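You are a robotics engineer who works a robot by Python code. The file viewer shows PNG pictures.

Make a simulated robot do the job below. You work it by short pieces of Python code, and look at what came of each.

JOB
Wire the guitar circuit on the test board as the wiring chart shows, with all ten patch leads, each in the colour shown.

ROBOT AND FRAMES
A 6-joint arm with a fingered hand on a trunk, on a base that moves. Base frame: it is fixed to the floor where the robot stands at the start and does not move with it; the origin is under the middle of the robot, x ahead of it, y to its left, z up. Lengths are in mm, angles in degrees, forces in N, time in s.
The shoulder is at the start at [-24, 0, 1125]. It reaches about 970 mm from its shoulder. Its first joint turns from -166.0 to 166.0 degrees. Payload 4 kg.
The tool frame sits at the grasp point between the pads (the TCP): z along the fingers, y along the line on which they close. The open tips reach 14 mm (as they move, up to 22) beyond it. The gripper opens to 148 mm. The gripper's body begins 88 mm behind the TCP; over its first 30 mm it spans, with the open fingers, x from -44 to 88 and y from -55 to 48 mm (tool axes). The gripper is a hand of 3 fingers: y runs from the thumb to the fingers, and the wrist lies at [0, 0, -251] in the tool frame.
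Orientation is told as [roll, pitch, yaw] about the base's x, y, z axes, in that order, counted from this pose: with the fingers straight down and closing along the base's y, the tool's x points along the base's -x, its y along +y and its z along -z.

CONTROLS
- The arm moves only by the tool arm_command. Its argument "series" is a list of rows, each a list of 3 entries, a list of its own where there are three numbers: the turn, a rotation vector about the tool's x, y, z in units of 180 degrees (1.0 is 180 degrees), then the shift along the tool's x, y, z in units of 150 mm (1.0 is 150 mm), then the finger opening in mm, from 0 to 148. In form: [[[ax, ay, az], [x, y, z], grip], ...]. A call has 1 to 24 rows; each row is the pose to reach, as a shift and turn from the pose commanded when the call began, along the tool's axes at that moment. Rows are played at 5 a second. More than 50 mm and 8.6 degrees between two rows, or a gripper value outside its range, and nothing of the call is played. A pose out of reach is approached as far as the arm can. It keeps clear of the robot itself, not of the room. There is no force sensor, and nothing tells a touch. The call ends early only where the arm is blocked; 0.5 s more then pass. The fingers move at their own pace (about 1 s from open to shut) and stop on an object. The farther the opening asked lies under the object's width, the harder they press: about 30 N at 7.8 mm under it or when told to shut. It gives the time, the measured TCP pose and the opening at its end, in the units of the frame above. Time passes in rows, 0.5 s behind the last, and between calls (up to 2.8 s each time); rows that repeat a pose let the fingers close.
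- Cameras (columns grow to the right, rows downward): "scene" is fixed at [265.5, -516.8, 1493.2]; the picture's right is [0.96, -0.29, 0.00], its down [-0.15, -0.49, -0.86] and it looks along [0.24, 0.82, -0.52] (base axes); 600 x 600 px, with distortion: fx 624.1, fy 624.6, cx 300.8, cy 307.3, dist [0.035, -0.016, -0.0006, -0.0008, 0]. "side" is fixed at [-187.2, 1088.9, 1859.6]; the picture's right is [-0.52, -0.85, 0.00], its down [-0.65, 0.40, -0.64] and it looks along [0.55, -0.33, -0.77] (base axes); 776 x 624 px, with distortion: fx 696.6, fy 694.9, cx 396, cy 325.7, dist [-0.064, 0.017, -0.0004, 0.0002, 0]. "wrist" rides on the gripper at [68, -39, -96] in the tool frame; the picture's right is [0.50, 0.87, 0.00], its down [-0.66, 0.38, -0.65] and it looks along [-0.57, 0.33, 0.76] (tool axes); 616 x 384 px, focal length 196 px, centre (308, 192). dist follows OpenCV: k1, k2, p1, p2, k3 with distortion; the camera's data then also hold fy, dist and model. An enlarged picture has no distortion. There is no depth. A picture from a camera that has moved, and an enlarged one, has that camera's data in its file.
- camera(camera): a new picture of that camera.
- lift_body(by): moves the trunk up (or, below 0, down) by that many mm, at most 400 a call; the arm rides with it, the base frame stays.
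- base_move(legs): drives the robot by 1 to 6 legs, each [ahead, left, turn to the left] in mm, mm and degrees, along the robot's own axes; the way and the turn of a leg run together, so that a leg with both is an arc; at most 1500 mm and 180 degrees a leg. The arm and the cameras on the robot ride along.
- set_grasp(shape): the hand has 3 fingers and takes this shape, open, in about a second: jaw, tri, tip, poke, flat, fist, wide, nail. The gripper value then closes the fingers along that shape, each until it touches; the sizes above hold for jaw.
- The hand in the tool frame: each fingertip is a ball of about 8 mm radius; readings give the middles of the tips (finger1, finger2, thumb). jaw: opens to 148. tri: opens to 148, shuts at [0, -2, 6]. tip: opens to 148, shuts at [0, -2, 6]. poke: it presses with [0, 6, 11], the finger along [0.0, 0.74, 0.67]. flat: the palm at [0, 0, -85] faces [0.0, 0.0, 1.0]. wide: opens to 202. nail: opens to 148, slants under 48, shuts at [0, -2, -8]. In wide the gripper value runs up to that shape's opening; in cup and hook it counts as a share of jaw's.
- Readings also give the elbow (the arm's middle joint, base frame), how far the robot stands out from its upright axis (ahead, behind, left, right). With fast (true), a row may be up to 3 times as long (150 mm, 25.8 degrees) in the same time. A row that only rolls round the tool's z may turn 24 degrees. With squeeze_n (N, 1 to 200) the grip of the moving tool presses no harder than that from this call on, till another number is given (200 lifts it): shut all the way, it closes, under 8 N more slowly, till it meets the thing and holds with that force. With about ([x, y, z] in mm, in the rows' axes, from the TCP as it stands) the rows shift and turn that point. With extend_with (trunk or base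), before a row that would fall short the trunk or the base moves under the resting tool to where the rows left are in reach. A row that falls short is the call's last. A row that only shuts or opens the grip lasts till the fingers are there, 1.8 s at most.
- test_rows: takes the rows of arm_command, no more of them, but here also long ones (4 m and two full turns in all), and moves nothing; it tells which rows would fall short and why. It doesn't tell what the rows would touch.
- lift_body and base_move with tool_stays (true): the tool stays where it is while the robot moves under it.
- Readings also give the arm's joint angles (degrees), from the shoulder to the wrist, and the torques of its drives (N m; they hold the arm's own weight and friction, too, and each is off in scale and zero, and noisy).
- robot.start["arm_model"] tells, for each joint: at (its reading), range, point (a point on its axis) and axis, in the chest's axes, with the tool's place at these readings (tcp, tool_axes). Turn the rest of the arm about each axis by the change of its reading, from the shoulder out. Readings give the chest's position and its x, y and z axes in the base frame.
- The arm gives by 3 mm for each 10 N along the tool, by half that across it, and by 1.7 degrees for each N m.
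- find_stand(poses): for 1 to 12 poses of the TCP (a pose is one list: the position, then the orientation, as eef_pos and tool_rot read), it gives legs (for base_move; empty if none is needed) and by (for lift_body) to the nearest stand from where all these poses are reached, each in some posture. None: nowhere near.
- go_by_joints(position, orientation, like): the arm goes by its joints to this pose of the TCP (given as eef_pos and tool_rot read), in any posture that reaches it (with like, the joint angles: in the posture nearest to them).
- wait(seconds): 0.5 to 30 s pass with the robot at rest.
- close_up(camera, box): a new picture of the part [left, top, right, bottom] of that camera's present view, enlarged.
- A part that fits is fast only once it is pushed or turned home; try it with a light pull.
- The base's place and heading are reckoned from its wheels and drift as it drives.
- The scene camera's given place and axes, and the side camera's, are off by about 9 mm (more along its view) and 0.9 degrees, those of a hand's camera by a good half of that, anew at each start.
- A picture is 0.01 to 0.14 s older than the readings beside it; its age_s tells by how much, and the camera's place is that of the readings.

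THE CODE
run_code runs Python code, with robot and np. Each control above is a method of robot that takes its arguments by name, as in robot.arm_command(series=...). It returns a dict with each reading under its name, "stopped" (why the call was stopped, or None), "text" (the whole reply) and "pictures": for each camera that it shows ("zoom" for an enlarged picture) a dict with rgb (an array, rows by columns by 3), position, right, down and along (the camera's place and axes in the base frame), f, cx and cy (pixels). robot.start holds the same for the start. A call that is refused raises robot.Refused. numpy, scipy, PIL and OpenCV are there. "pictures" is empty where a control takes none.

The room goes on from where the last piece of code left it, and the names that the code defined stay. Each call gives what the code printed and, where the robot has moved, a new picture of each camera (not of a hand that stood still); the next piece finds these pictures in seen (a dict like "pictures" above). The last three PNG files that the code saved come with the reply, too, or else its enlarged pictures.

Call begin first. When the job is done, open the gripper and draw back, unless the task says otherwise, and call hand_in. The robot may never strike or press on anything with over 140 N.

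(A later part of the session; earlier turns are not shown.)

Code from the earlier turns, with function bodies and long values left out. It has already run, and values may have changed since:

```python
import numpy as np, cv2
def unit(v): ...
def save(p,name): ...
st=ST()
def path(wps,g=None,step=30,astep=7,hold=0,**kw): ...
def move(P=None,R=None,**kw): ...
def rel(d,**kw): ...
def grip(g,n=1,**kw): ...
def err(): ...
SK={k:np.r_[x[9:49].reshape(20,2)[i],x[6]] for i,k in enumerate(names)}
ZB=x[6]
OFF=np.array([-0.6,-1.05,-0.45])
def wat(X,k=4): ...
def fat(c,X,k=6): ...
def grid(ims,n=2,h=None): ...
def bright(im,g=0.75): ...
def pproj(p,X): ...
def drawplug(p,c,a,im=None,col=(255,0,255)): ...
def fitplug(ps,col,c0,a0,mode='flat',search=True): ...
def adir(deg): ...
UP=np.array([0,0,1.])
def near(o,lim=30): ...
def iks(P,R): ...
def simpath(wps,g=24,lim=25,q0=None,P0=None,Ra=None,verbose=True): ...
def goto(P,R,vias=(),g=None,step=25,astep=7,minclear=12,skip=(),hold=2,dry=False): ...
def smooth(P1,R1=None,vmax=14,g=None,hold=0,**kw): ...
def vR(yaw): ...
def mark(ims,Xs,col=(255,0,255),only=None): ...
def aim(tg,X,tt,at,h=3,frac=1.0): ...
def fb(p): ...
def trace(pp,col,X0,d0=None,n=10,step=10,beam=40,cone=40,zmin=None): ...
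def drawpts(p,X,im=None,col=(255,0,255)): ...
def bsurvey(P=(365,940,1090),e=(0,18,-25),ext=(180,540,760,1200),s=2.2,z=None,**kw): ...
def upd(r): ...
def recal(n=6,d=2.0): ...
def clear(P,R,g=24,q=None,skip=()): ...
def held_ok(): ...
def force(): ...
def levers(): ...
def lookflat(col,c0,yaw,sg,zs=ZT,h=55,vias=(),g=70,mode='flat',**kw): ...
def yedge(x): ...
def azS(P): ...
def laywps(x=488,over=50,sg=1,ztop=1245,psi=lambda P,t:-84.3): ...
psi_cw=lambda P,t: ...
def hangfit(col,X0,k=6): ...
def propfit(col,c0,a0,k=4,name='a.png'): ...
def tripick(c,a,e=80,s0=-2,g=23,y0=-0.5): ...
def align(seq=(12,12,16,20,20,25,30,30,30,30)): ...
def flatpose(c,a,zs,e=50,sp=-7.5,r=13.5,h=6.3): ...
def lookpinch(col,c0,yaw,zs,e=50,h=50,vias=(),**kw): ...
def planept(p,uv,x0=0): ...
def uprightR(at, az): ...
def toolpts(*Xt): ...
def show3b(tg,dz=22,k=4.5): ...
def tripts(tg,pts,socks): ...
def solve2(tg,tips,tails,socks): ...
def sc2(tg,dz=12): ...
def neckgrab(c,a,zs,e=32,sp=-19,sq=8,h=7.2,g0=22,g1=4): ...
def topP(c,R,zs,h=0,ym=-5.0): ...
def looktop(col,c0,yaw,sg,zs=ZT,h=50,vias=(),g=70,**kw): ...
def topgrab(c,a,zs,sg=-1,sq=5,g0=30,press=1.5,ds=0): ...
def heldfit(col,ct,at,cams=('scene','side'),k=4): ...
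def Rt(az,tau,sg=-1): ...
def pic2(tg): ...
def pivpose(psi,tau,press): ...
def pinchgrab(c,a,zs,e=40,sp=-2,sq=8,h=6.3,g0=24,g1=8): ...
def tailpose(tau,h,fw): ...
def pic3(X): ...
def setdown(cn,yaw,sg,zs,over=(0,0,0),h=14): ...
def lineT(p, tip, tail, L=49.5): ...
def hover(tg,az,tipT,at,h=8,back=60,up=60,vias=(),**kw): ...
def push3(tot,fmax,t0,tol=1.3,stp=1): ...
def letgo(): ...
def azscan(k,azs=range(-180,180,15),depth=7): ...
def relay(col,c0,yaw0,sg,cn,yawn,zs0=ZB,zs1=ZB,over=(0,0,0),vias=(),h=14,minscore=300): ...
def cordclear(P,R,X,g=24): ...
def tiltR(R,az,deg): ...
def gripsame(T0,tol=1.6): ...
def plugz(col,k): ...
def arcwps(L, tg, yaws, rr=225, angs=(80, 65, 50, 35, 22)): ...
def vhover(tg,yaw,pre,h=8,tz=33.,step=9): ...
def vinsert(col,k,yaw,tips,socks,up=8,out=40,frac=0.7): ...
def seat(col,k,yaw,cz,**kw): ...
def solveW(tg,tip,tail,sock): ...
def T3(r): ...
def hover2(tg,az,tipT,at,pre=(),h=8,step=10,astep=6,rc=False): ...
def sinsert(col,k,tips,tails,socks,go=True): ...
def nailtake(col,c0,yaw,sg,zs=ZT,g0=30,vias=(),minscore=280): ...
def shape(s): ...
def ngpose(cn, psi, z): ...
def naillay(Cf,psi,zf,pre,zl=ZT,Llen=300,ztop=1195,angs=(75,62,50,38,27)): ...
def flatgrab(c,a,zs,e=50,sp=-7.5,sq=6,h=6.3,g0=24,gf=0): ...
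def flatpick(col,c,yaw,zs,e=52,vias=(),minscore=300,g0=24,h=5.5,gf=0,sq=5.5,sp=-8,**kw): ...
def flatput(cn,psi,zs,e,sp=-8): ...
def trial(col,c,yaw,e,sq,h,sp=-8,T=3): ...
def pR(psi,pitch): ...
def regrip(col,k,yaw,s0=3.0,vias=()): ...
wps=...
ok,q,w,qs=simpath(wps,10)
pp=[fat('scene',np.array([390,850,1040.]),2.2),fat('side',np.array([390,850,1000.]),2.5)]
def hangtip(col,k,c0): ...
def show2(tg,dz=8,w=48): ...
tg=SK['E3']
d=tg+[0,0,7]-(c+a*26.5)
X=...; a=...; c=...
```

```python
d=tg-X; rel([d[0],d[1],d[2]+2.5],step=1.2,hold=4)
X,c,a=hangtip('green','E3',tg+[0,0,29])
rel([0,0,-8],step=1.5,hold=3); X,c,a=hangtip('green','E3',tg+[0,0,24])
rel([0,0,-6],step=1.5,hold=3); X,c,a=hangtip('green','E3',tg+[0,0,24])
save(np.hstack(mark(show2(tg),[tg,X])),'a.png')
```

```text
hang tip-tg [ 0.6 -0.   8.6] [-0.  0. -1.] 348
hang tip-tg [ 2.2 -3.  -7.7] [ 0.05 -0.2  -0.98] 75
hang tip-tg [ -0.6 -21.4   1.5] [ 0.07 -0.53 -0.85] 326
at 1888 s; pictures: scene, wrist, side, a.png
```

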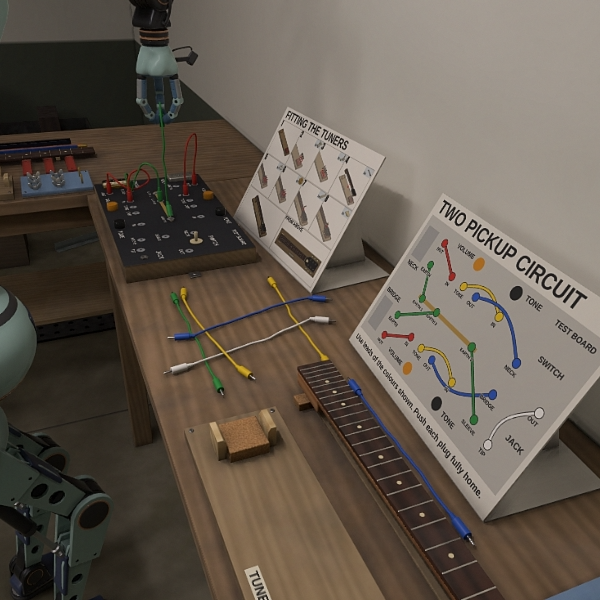

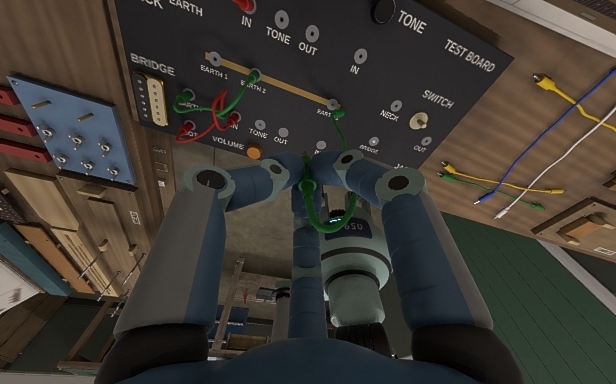

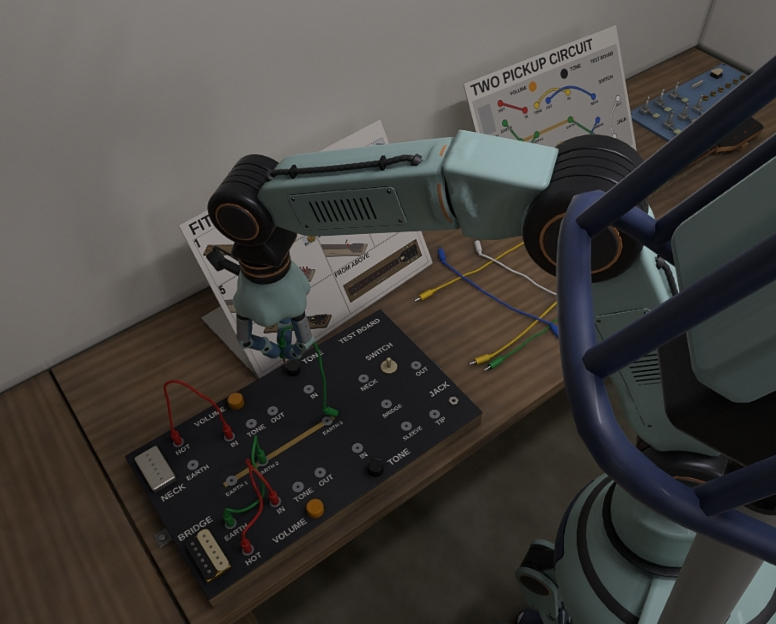

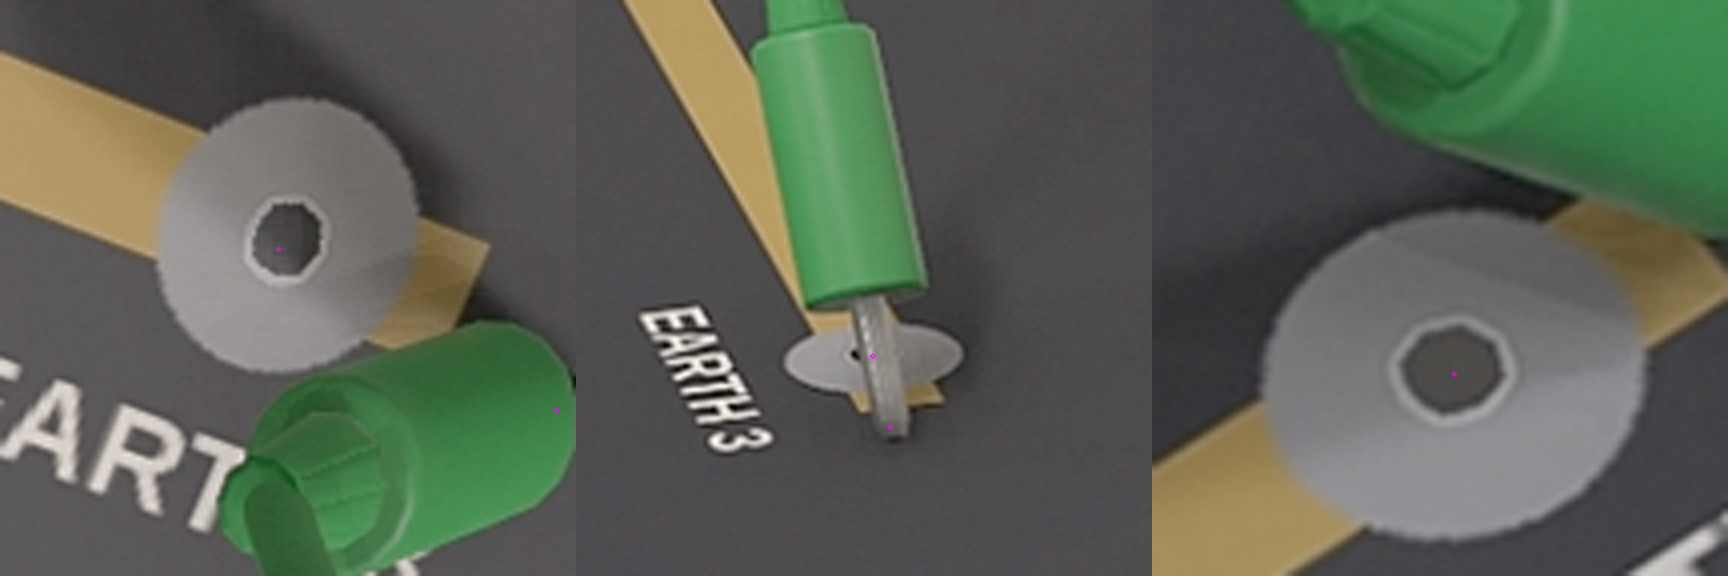

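```python
rel([0,0,35],step=6); move(np.array([396,882,1160.]),step=6,hold=5)
tg=SK['nEARTH']
pre=[(np.array([396,884,1138.]),vR(175)),(np.array([394,912,1124.]),vR(175)),(np.array([391,960,1096.]),vR(175)),(np.array([387,1005,1058.]),vR(175)),(np.array([386,1055,1012.]),vR(175)),(np.array([395,1092,972.]),vR(175))]
vhover(tg,175,pre,tz=35.)
```

```text
ok end q [-20.25  50.32   0.    53.12  -2.82  69.38 145.59] {}
[[8.7, 3.7, 3.5], [-9.0, 4.1, 3.4], [0.4, -11.9, 4.2]]
recal [-0.07 -0.47  1.36] [0.99 0.42 0.53] [0.18 0.39 0.  ] [0.05 0.   0.  ]
at 1908 s; pictures: scene, wrist, side, a.png
```

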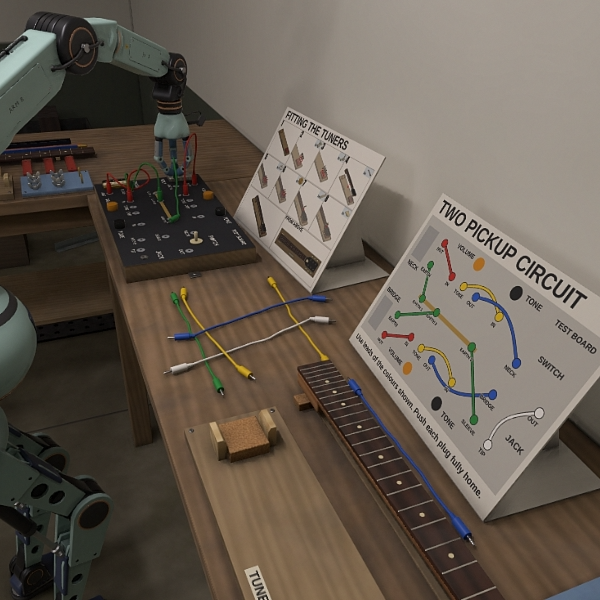

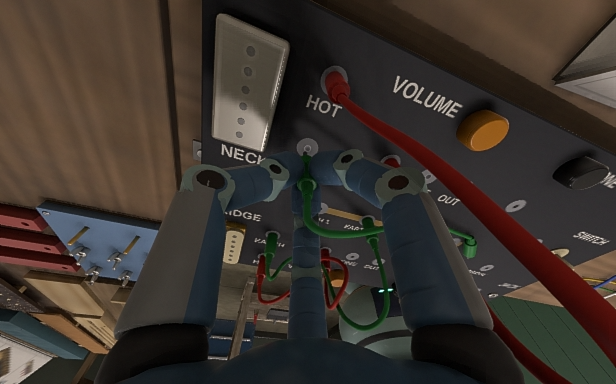

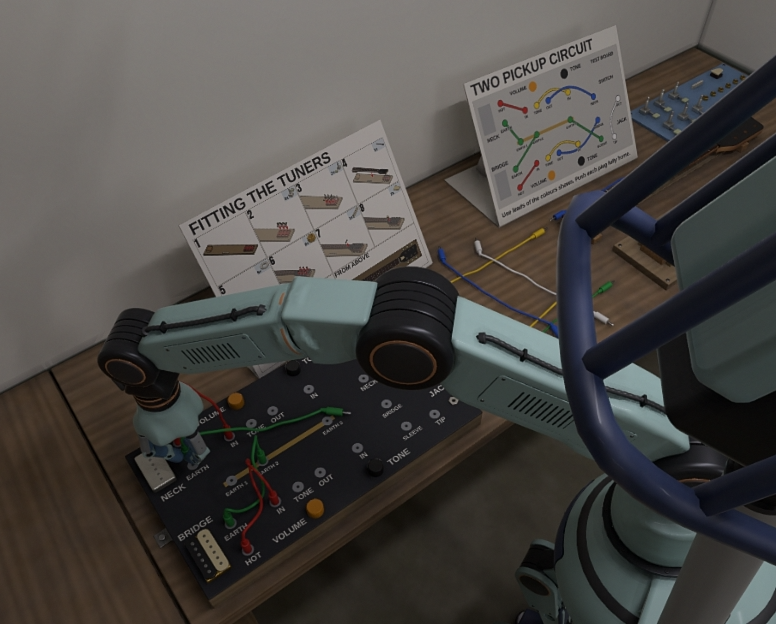

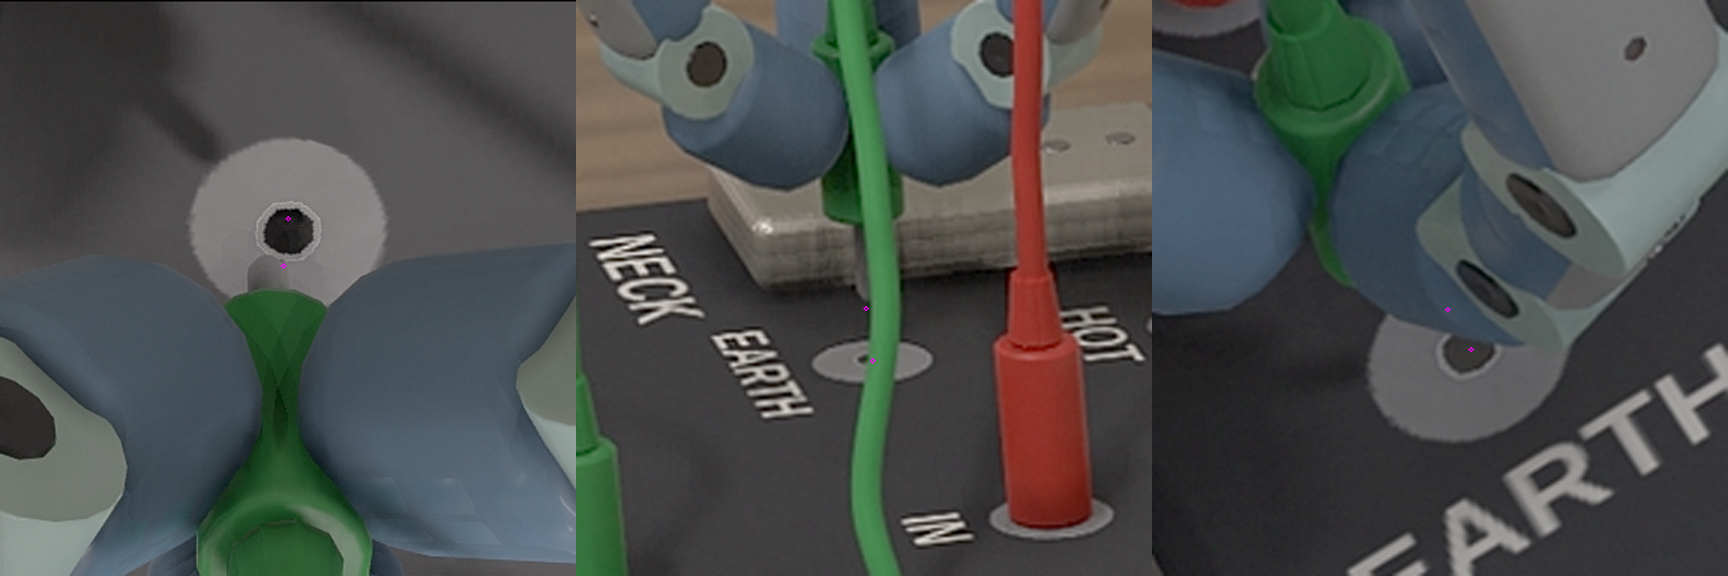

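```python
vinsert('green','nEARTH',175,[(268,266),(866,299),None],[(289,231),(872,359),None],up=4,out=45)
print(st.q,err())
```

```text
tip-tg [0.2  2.14 8.38] res [0.16 0.16] tip tool [ 0.33 -1.89 34.57] ang [3.5 0.6] world axis [ 0.01  0.06 -1.  ]
2:-0 4:1 6:1 8:4 10:3 12:4 14:7 16:9 18:11 20:10 22:12 24:15 [[9.2, 4.2, 3.3], [-9.0, 4.1, 3.4], [0.7, -11.1, 4.1]]
clear {'pickups': (10.8, 'tip2'), 'plugs': (19.5, 'f0')}
  ok end q [-20.23  50.91   0.    53.84  -2.85  68.06 145.65] {'pickups': (12.1, 'tip2'), 'plugs': (19.0, 'f0')}
err [-0.   1.1 -0.9]
shut [[7.7, 3.8, 6.7], [-8.1, 4.7, 6.5], [0.5, -7.5, 5.9]]
0.5:4 0.1:8 0.9:11 0.5:16 0.7:19 0.5:22 [[7.1, 3.0, 5.8], [-8.1, 4.7, 6.5], [0.5, -7.4, 6.4]]
open [[22.9, 13.0, 5.8], [-21.4, 13.2, 5.6], [0.0, -24.9, 6.1]] [-0.   0.2  1. ]
nEARTH centre [-0.15  0.04 13.18] axis [-0.  0. -1.] score 311
[-20.4  48.6   0.   52.5  -2.9  71.6 145.7] (array([-1.14,  0.23,  0.26]), array([ 0.18, -0.22,  0.  ]))
at 1939 s; pictures: scene, wrist, side, a.png
```

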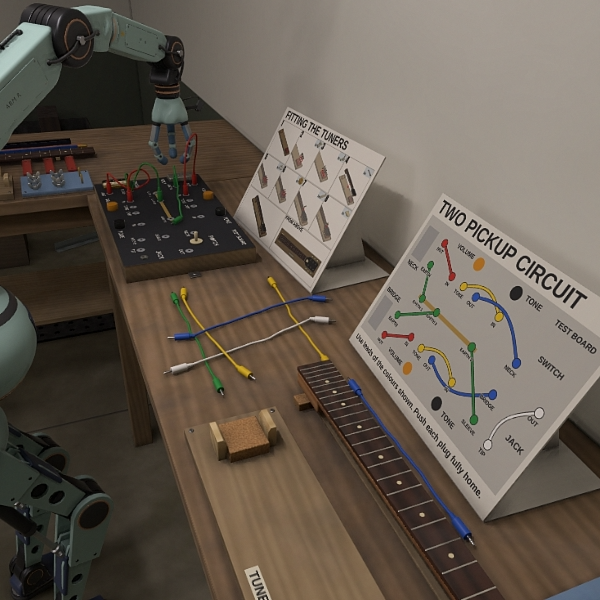

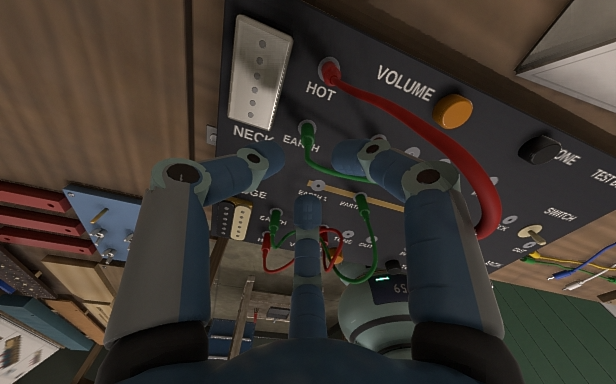

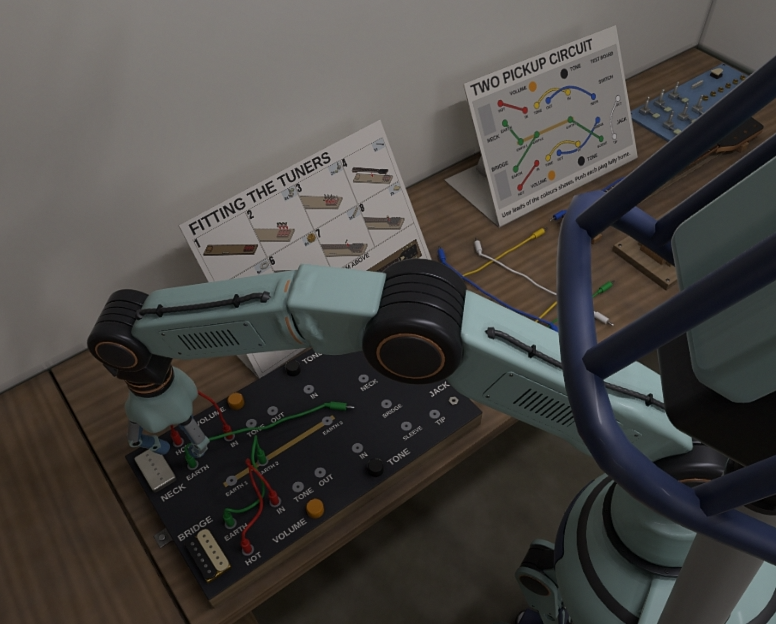

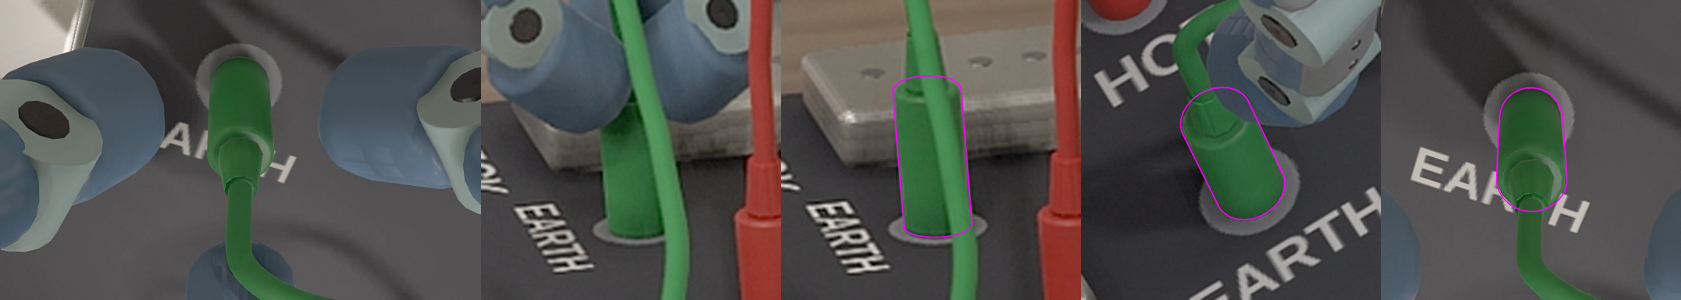

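```python
move(np.array([405,1094,1050.]),tiltR(vR(175),-134,4),step=10); move(np.array([390,1070,1110.]),tiltR(vR(175),-134,10),step=12)
T=bsurvey(P=(380,900,1100),e=(0,15,-25),ext=(260,520,780,1130),s=2.4)
save(T[1],'a.png')
azscan('E3',range(-130,-40,15),5)
```

```text
ok end q [ -2.51  19.77   0.    85.18  12.58  76.02 -36.95] {}
-130 [[3, 143, -26, -46, 4]] {'board': (8.4, 'f2')}
-115 [[11, 137, 127, 46, -169], [11, 137, -53, -46, 11]] {'board': (8.4, 'f2')}
-100 [[16, 129, 102, 49, -160], [16, 129, -78, -49, 20]] {'board': (8.4, 'f2')}
-85 [[18, 119, 81, 54, -153], [18, 119, -99, -54, 27]] {'board': (8.4, 'f2')}
-70 [[18, 108, 65, 62, -148], [18, 109, -115, -62, 32]] {'board': (8.4, 'f2')}
-55 [[16, 97, 53, 71, -146], [16, 97, -127, -71, 34]] {'board': (8.4, 'f2')}
at 1949 s; pictures: scene, wrist, side, a.png
```

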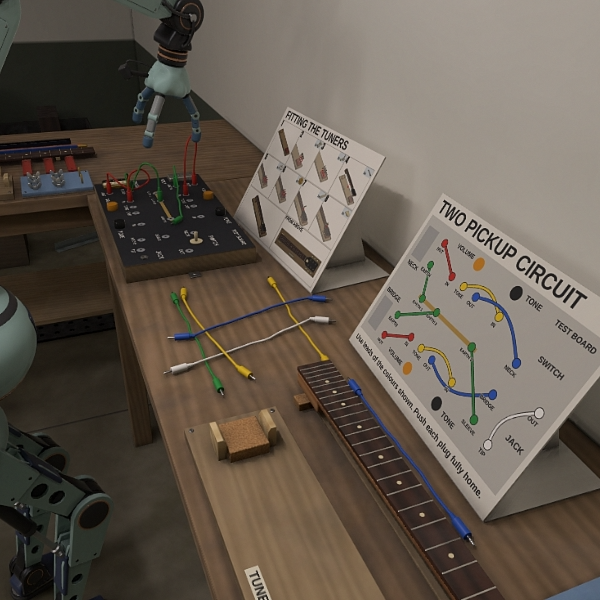

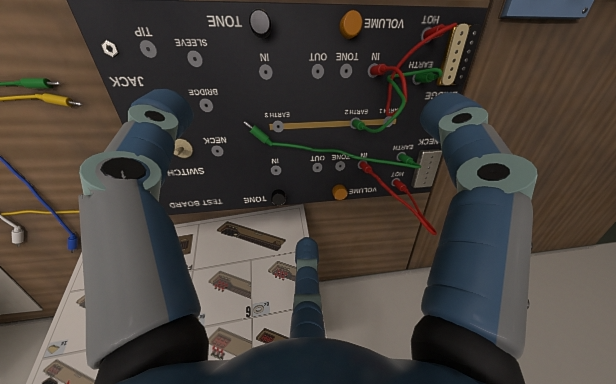

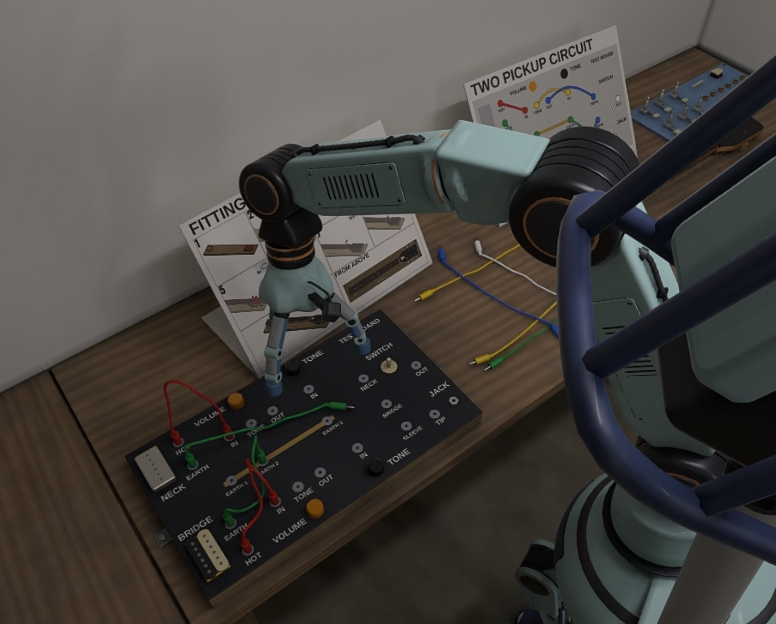

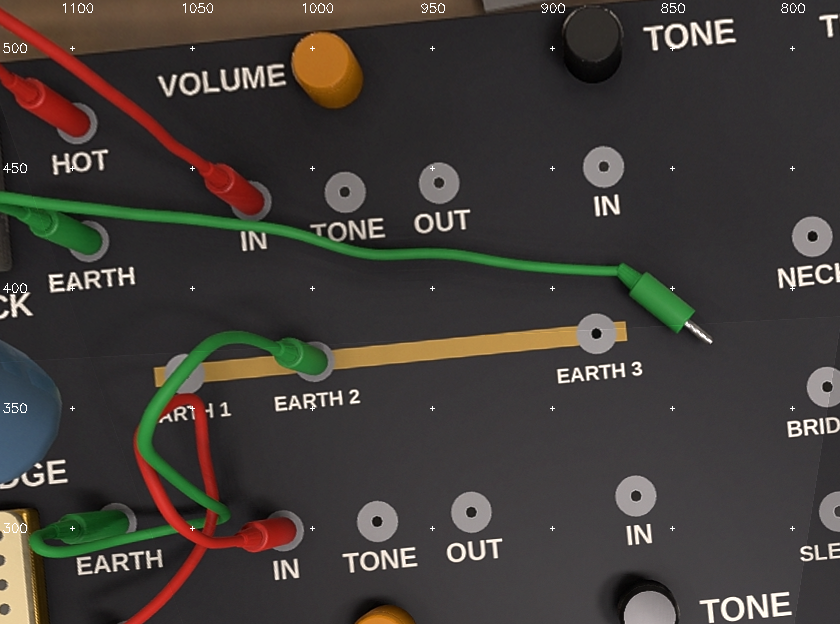

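```python
def pick44(col,c,yaw,zs=ZB,**kw):
    P,R=flatpose(np.r_[c[:2],zs+6],adir(yaw),zs,44); o=clear(P,R,24); print('pre',near(o,25),[q.round() for q in iks(P,R)])
    assert min(v[0] for k,v in o.items() if k not in('board','table'))>5
    return flatpick(col,c,yaw,zs,e=44,h=5.3,sq=4.5,**kw)
at50=unit(np.array([0,-np.sin(np.radians(48)),np.cos(np.radians(48))])); tip50=np.array([0,-0.5,14.0])+26.5*at50
ok=pick44('green',(394,853),-131); print(ok)
tg=SK['E3']
if ok: hover2(tg,-85,tip50,at50,[(np.array([395,865,940.]),pR(-105,5)),(np.array([388,880,958.]),pR(-90,45))],h=9)
```

```text
pre {'board': (-0.1, 'f1'), 'knobs': (18.2, 'f1')} [array([ -8.,  59.,   0.,  55., -10., 104., -10.])]
  ok end q [ -8.14  59.76   0.    44.37  -9.75 113.51 -11.13] {}
plug [393.43 855.91 907.11] yaw -128.3 score 416 {'board': (-0.1, 'f0'), 'knobs': (16.9, 'f1')} q [ -8.2  59.1   0.   45.6  -9.8 112.7 -10.8]
recal [ 0.21 -0.   -0.  ] [0.36 0.82 0.41] [-0.01 -0.39  0.  ] [0.04 0.03 0.  ]
again [394.06 856.37 907.11] -128.20374917575398
bias [ 0.1 -0.2  1. ] tips z [ 6.7  7.1 26.9]
shut [[12.9, 5.0, 4.5], [-11.4, 4.5, 4.2], [0.4, -12.2, 4.4]] tips z [ 7.   7.5 19.4]
lifted [[12.9, 5.0, 4.5], [-11.4, 4.5, 4.2], [0.4, -12.2, 4.4]]
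True
  ok end q [  16.31   27.66    0.    119.42   76.73   51.31 -146.43] {'board': (22.9, 'f1')}
[[12.9, 5.0, 4.5], [-11.4, 4.5, 4.2], [0.4, -12.2, 4.4]] [0.5 0.3 1.2] [  16.3   27.4    0.   119.7   76.8   51.3 -146.4]
at 1979 s; pictures: scene, wrist, side, b.png, a.png
```

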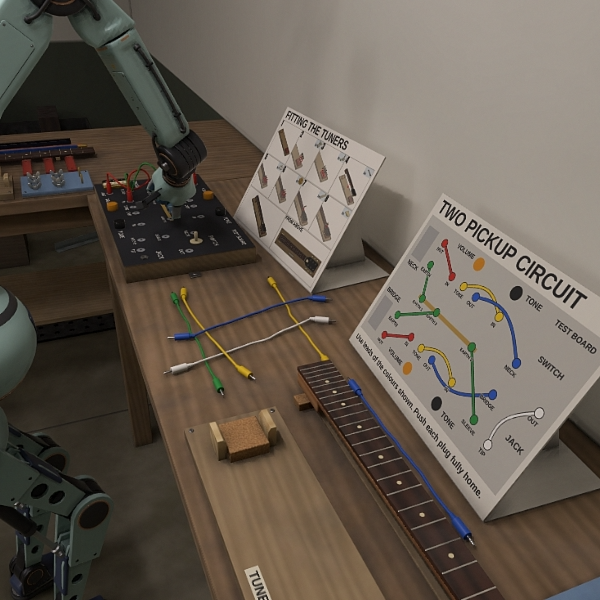

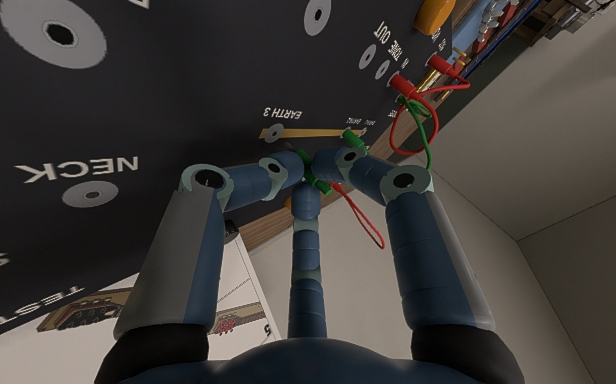

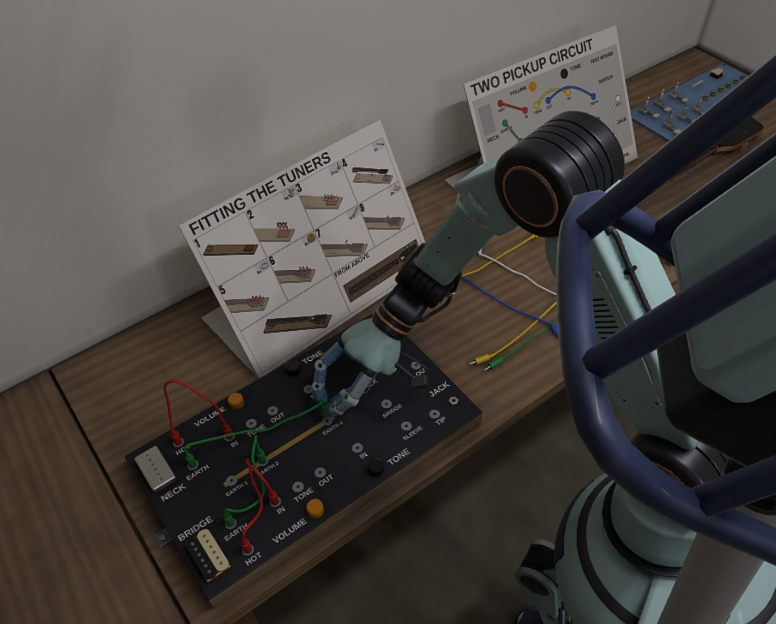

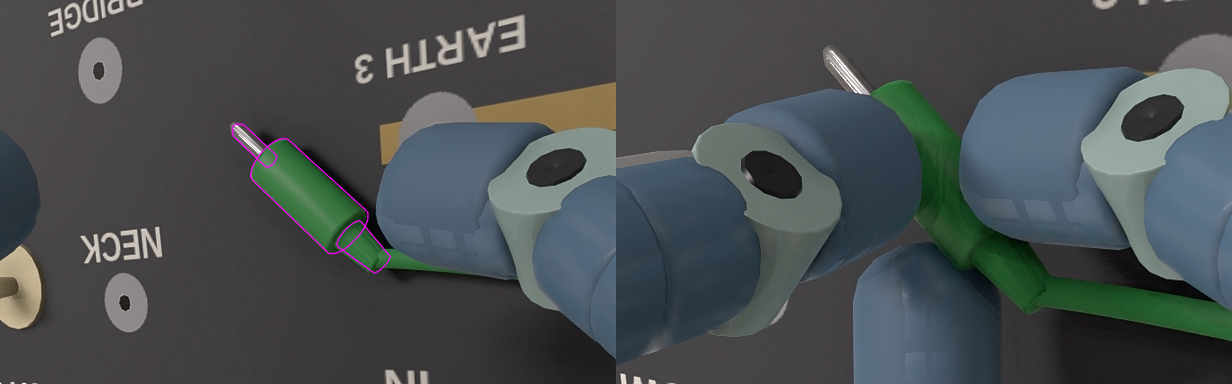

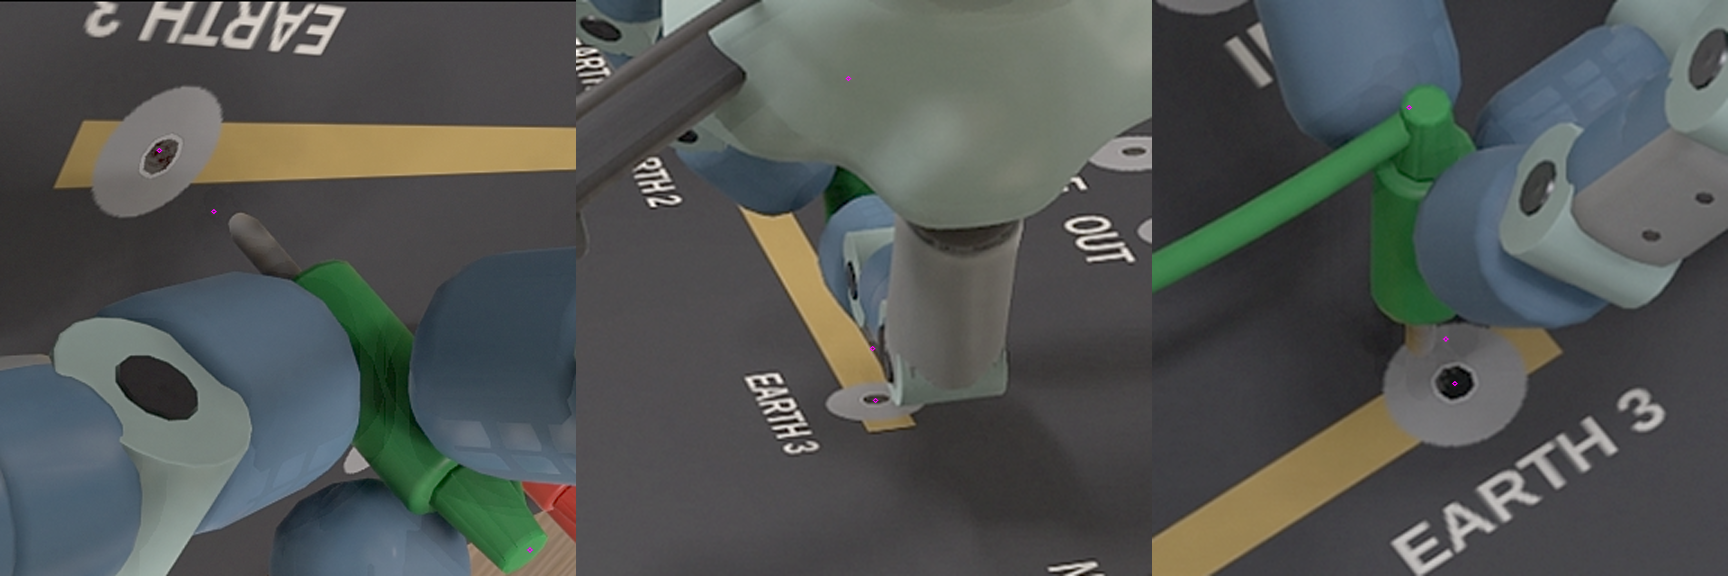

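```python
def sinsert(col,k,tips,tails,socks,go=True,h=1.5):
    tg=SK[k]
    if sum(t is not None for t in tips)>1 and sum(t is not None for t in tails)>1: X,tt,at=solve2(tg,tips,tails,socks)
    else: X,tt,at=solveW(tg,tips[0],tails[0],socks[0])
    aim(tg,X,tt,at,h); z0=st.Pc[2]
    t0=force(); F,dv=push3(4,3.2,t0,2.6); F,dv=push3(6,3.4,t0,2.1); d=z0-st.Pc[2]
    im=sc2(tg); print('depth',d,st.r['fingertips']); save(im,'b.png')
    if d<5.4 or not go: return None
    letgo(); c,a,s,pp=plugz(col,k)
    ims=[]
    for p in pp:
        uv=pproj(p,c).round().astype(int); ims.append(np.pad(drawplug(p,c,a),((150,150),(150,150),(0,0)))[uv[1]:uv[1]+300,uv[0]:uv[0]+300])
    save(np.hstack(ims),'a.png')
    return c if np.linalg.norm(c[:2]-tg[:2])<9 and 15<c[2]-ZB<26 and s>100 else None
c=sinsert('green','E3',[(237,217),None,(1417,350)],[(526,552),None,(1428,105)],[(161,155),None,(1455,383)]); print(c)
```

```text
tip-tg [0.46 3.84 9.66] [0.19 0.19] tail-tg [-0.45 -1.84 58.96] [0.03 0.03] len 49.6 axis [ 0.02  0.11 -0.99] tool [ -0.47 -17.71  34.43] [-0.03 -0.66  0.75]
-1 z 939.3 F -0.0 dtips 0.0 | -2 z 938.4 F -0.1 dtips 0.0 | -3 z 936.0 F 0.1 dtips 0.0 | -4 z 934.7 F 0.2 dtips 0.0 | 
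-1 z 935.8 F 1.2 dtips 2.0 | -2 z 934.4 F 2.2 dtips 2.0 | -3 z 933.3 F 2.2 dtips 2.0 | -4 z 932.3 F 2.4 dtips 2.0 | -5 z 931.8 F 3.4 dtips 2.0 | 
depth 9.0 [[11.5, 5.7, 4.6], [-11.9, 6.5, 3.8], [0.4, -12.2, 4.4]]
open [[19.2, 10.9, 6.2], [-19.2, 11.3, 6.4], [0.1, -23.8, 6.1]] [ 0.62 -0.71  1.39]
E3 centre [-0.5 -3.1 24.3] axis [ 0.04  0.1  -0.99] score 360
[379.97 878.14 925.43]
at 1992 s; pictures: scene, wrist, side, b.png, a.png
```

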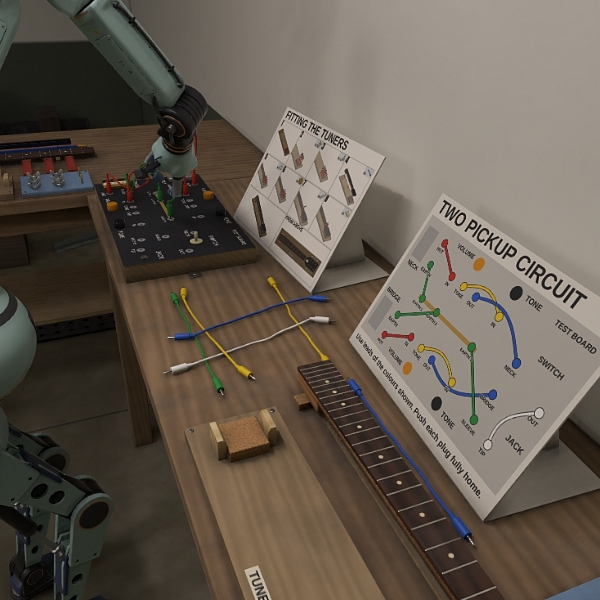

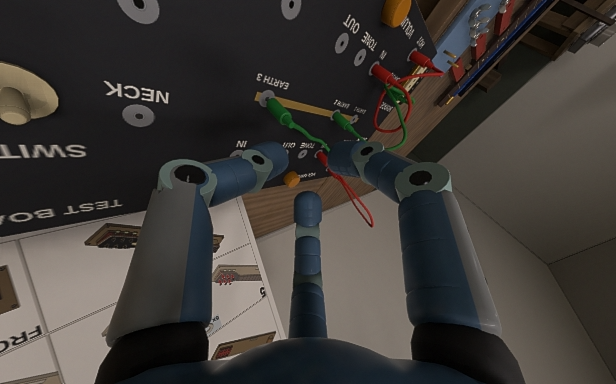

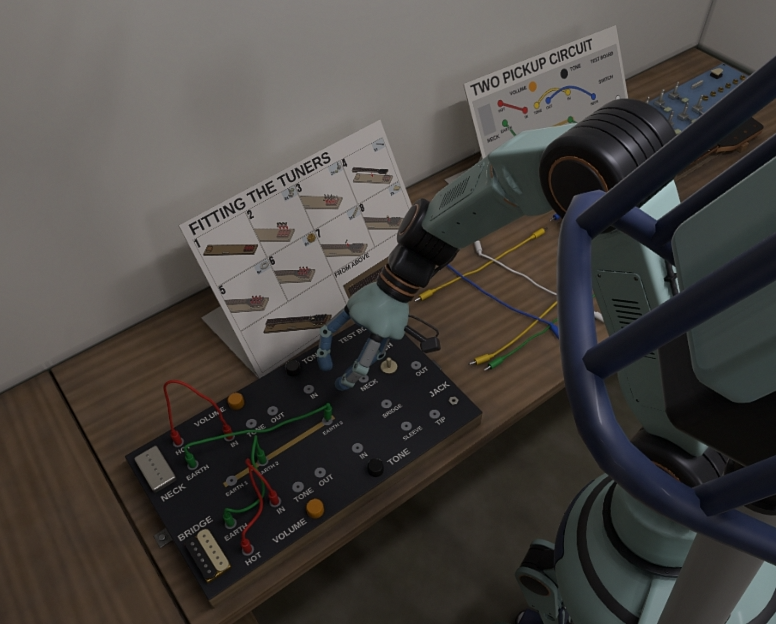

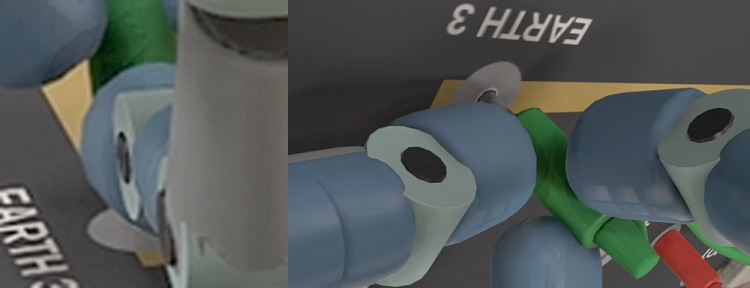

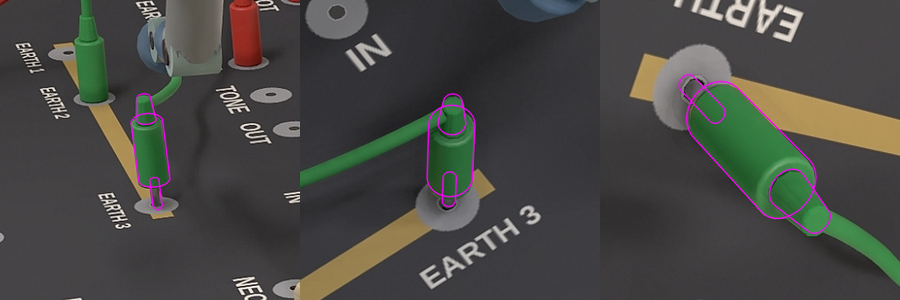

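```python
goto([400,930,1090],tiltR(vR(-10),-90,15),g=120)
Xm=np.array([335,1040,950.])
pp=[fb(fat('scene',Xm,5)),fb(fat('side',Xm,4.5)),wat(Xm,2.2)]
Xr=T3(trace(pp,'red',SK['bIN']+[0,0,37],UP,n=24,step=10,cone=50))
Xg=T3(trace(pp,'green',SK['E2']+[0,0,37],UP,n=18,step=10,cone=50))
print(np.round(Xr).astype(int).tolist()); print(np.round(Xg).astype(int).tolist())
save(grid([drawpts(p,np.vstack([Xr,Xg])) for p in pp],3,500),'a.png')
tg=SK['E1']
for yw in range(-120,0,10):
    print(yw,[[round(cordclear(tg+[0,0,z],vR(yw),X_,g)[0]) for z,g in ((55,10),(42,10),(20,10),(22,28),(38,28))] for X_ in (Xr,Xg)],near(clear(tg+[0,0,20],vR(yw),28),15))
```

```text
ok end q [ -4.21  14.84   0.    94.75  14.52  55.2  -53.88] {}
[[297, 1013, 938], [297, 1015, 948], [299, 1017, 958], [304, 1018, 966], [311, 1021, 972], [320, 1024, 976], [330, 1026, 975], [339, 1024, 972], [345, 1024, 964], [348, 1025, 955], [347, 1025, 945], [339, 1028, 939], [331, 1029, 933], [322, 1030, 929], [313, 1031, 925], [303, 1031, 925], [294, 1033, 928], [285, 1036, 933], [278, 1040, 938], [271, 1046, 943], [265, 1051, 949], [259, 1056, 955], [254, 1065, 958], [252, 1074, 954], [251, 1078, 945]]
[[369, 1000, 938], [368, 1001, 948], [369, 1001, 958], [368, 1001, 968], [366, 1000, 978], [361, 1001, 987], [354, 1003, 993], [346, 1008, 996], [338, 1014, 994], [332, 1019, 987], [327, 1021, 979], [322, 1019, 970], [317, 1019, 961], [313, 1020, 952], [310, 1021, 943], [307, 1022, 934], [305, 1026, 924], [305, 1033, 918], [305, 1038, 909]]
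-120 [[8, 5, 5, 7, 4], [-1, -5, -3, -8, -8]] {'plugs': (2.1, 'f1')}
-110 [[12, 9, 10, 13, 10], [4, 0, -3, -7, -4]] {'plugs': (1.9, 'f1')}
-100 [[15, 13, 16, 18, 15], [10, 7, 3, 2, 4]] {'plugs': (4.9, 'f1')}
-90 [[17, 17, 15, 15, 17], [17, 14, 11, 10, 12]] {'plugs': (10.2, 'f1')}
-80 [[12, 11, 11, 9, 11], [17, 15, 15, 15, 16]] {}
-70 [[7, 4, 3, 3, 2], [11, 8, 8, 6, 8]] {}
-60 [[2, -3, -4, -6, -6], [4, 0, 0, -2, 0]] {}
-50 [[0, -9, -11, -7, -7], [-2, -5, -6, -10, -8]] {}
-40 [[-2, -9, -5, -9, -5], [-5, -10, -7, -8, -5]] {}
-30 [[-1, -7, -8, -6, -9], [-8, -7, -5, -9, -9]] {}
-20 [[2, -4, -5, -4, -8], [-9, -7, -2, -7, -11]] {'plugs': (11.0, 'f2')}
-10 [[5, 1, -1, 2, -2], [-6, -4, -2, -7, -10]] {'plugs': (5.5, 'f2')}
at 1994 s; pictures: scene, wrist, side, a.png
```

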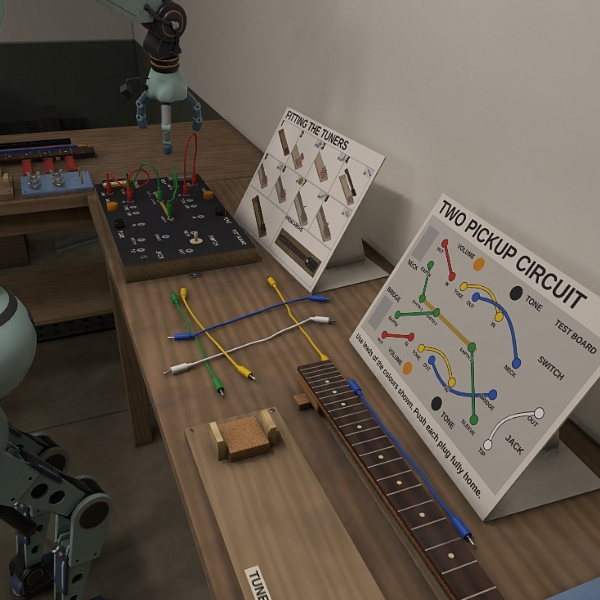

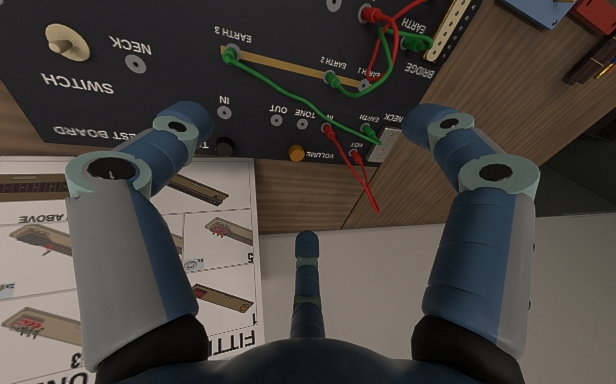

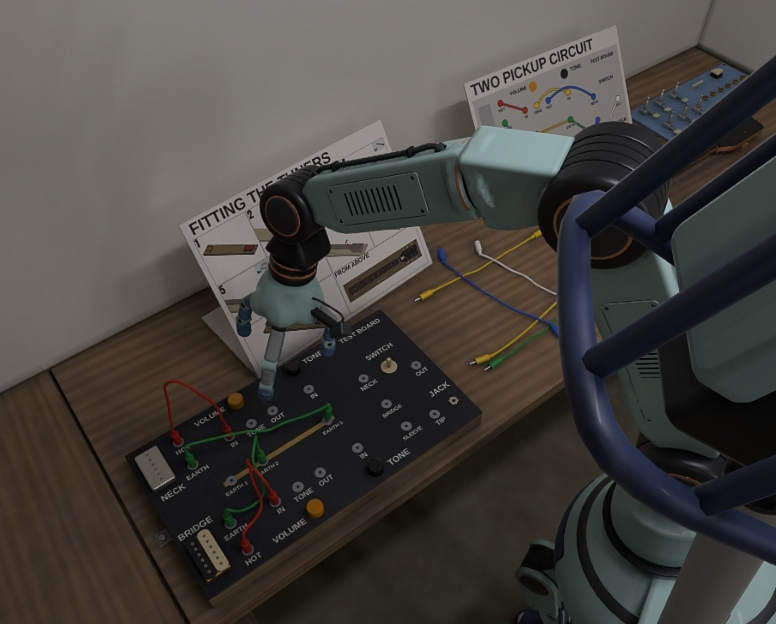

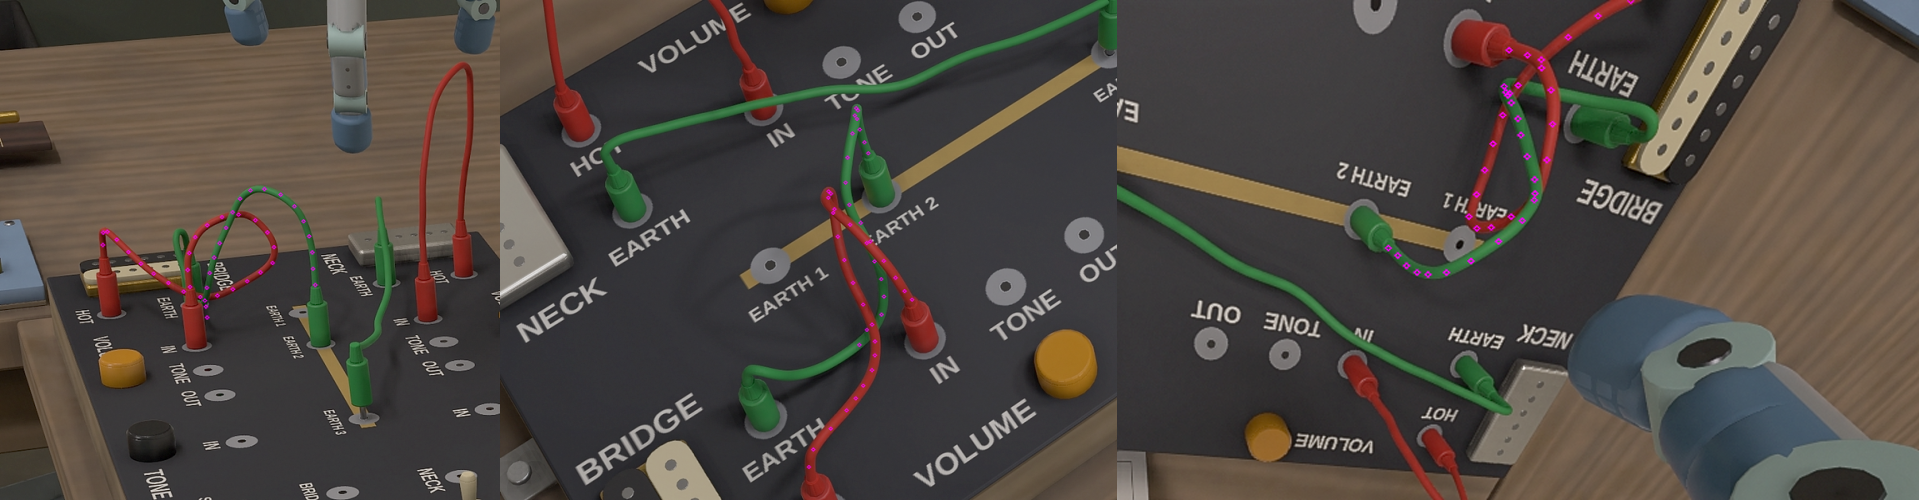

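```python
regrip('green','E3',-10)
tg=SK['E1']
pre=[(np.array([388,905,1010.]),vR(-10)),(np.array([392,990,1065.]),vR(0)),(np.array([380,1080,1075.]),vR(20)),(np.array([345,1160,1030.]),vR(35)),(np.array([352,1115,975.]),vR(35)),(np.array([361,1075,962.]),vR(35))]
vhover(tg,35,pre,tz=35.)
```

```text
E3 centre [-0.9 -2.4 23.6] axis [ 0.04  0.07 -1.  ] score 330
  ok end q [ -6.91  19.91   0.   102.8   -1.21  49.68 -42.85] {}
recal [-0.83  0.12  0.14] [0.62 0.47 0.15] [0.12 0.08 0.1 ] [0. 0. 0.]
again [-0.4 -1.9 23.1] [ 0.02  0.09 -1.  ] 213
shut [[9.2, 6.0, 6.0], [-9.3, 4.9, 6.3], [-0.2, -10.9, 5.7]]
out [[11.2, 5.8, 6.5], [-10.5, 5.6, 6.0], [-0.4, -10.2, 5.2]]
aligned [[10.1, 5.8, 5.5], [-10.0, 6.4, 5.0], [-0.1, -7.6, 5.0]] 7.3
  ok end q [-21.72  38.3    0.    77.03  -3.35  57.59 -72.14] {}
[[8.0, 6.0, 5.4], [-10.8, 5.3, 5.3], [0.2, -7.1, 3.6]]
recal [ 0.69 -1.06  0.36] [0.72 0.51 0.44] [-0.14  0.21 -0.3 ] [0.03 0.04 0.  ]
at 2031 s; pictures: scene, wrist, side, a.png
```

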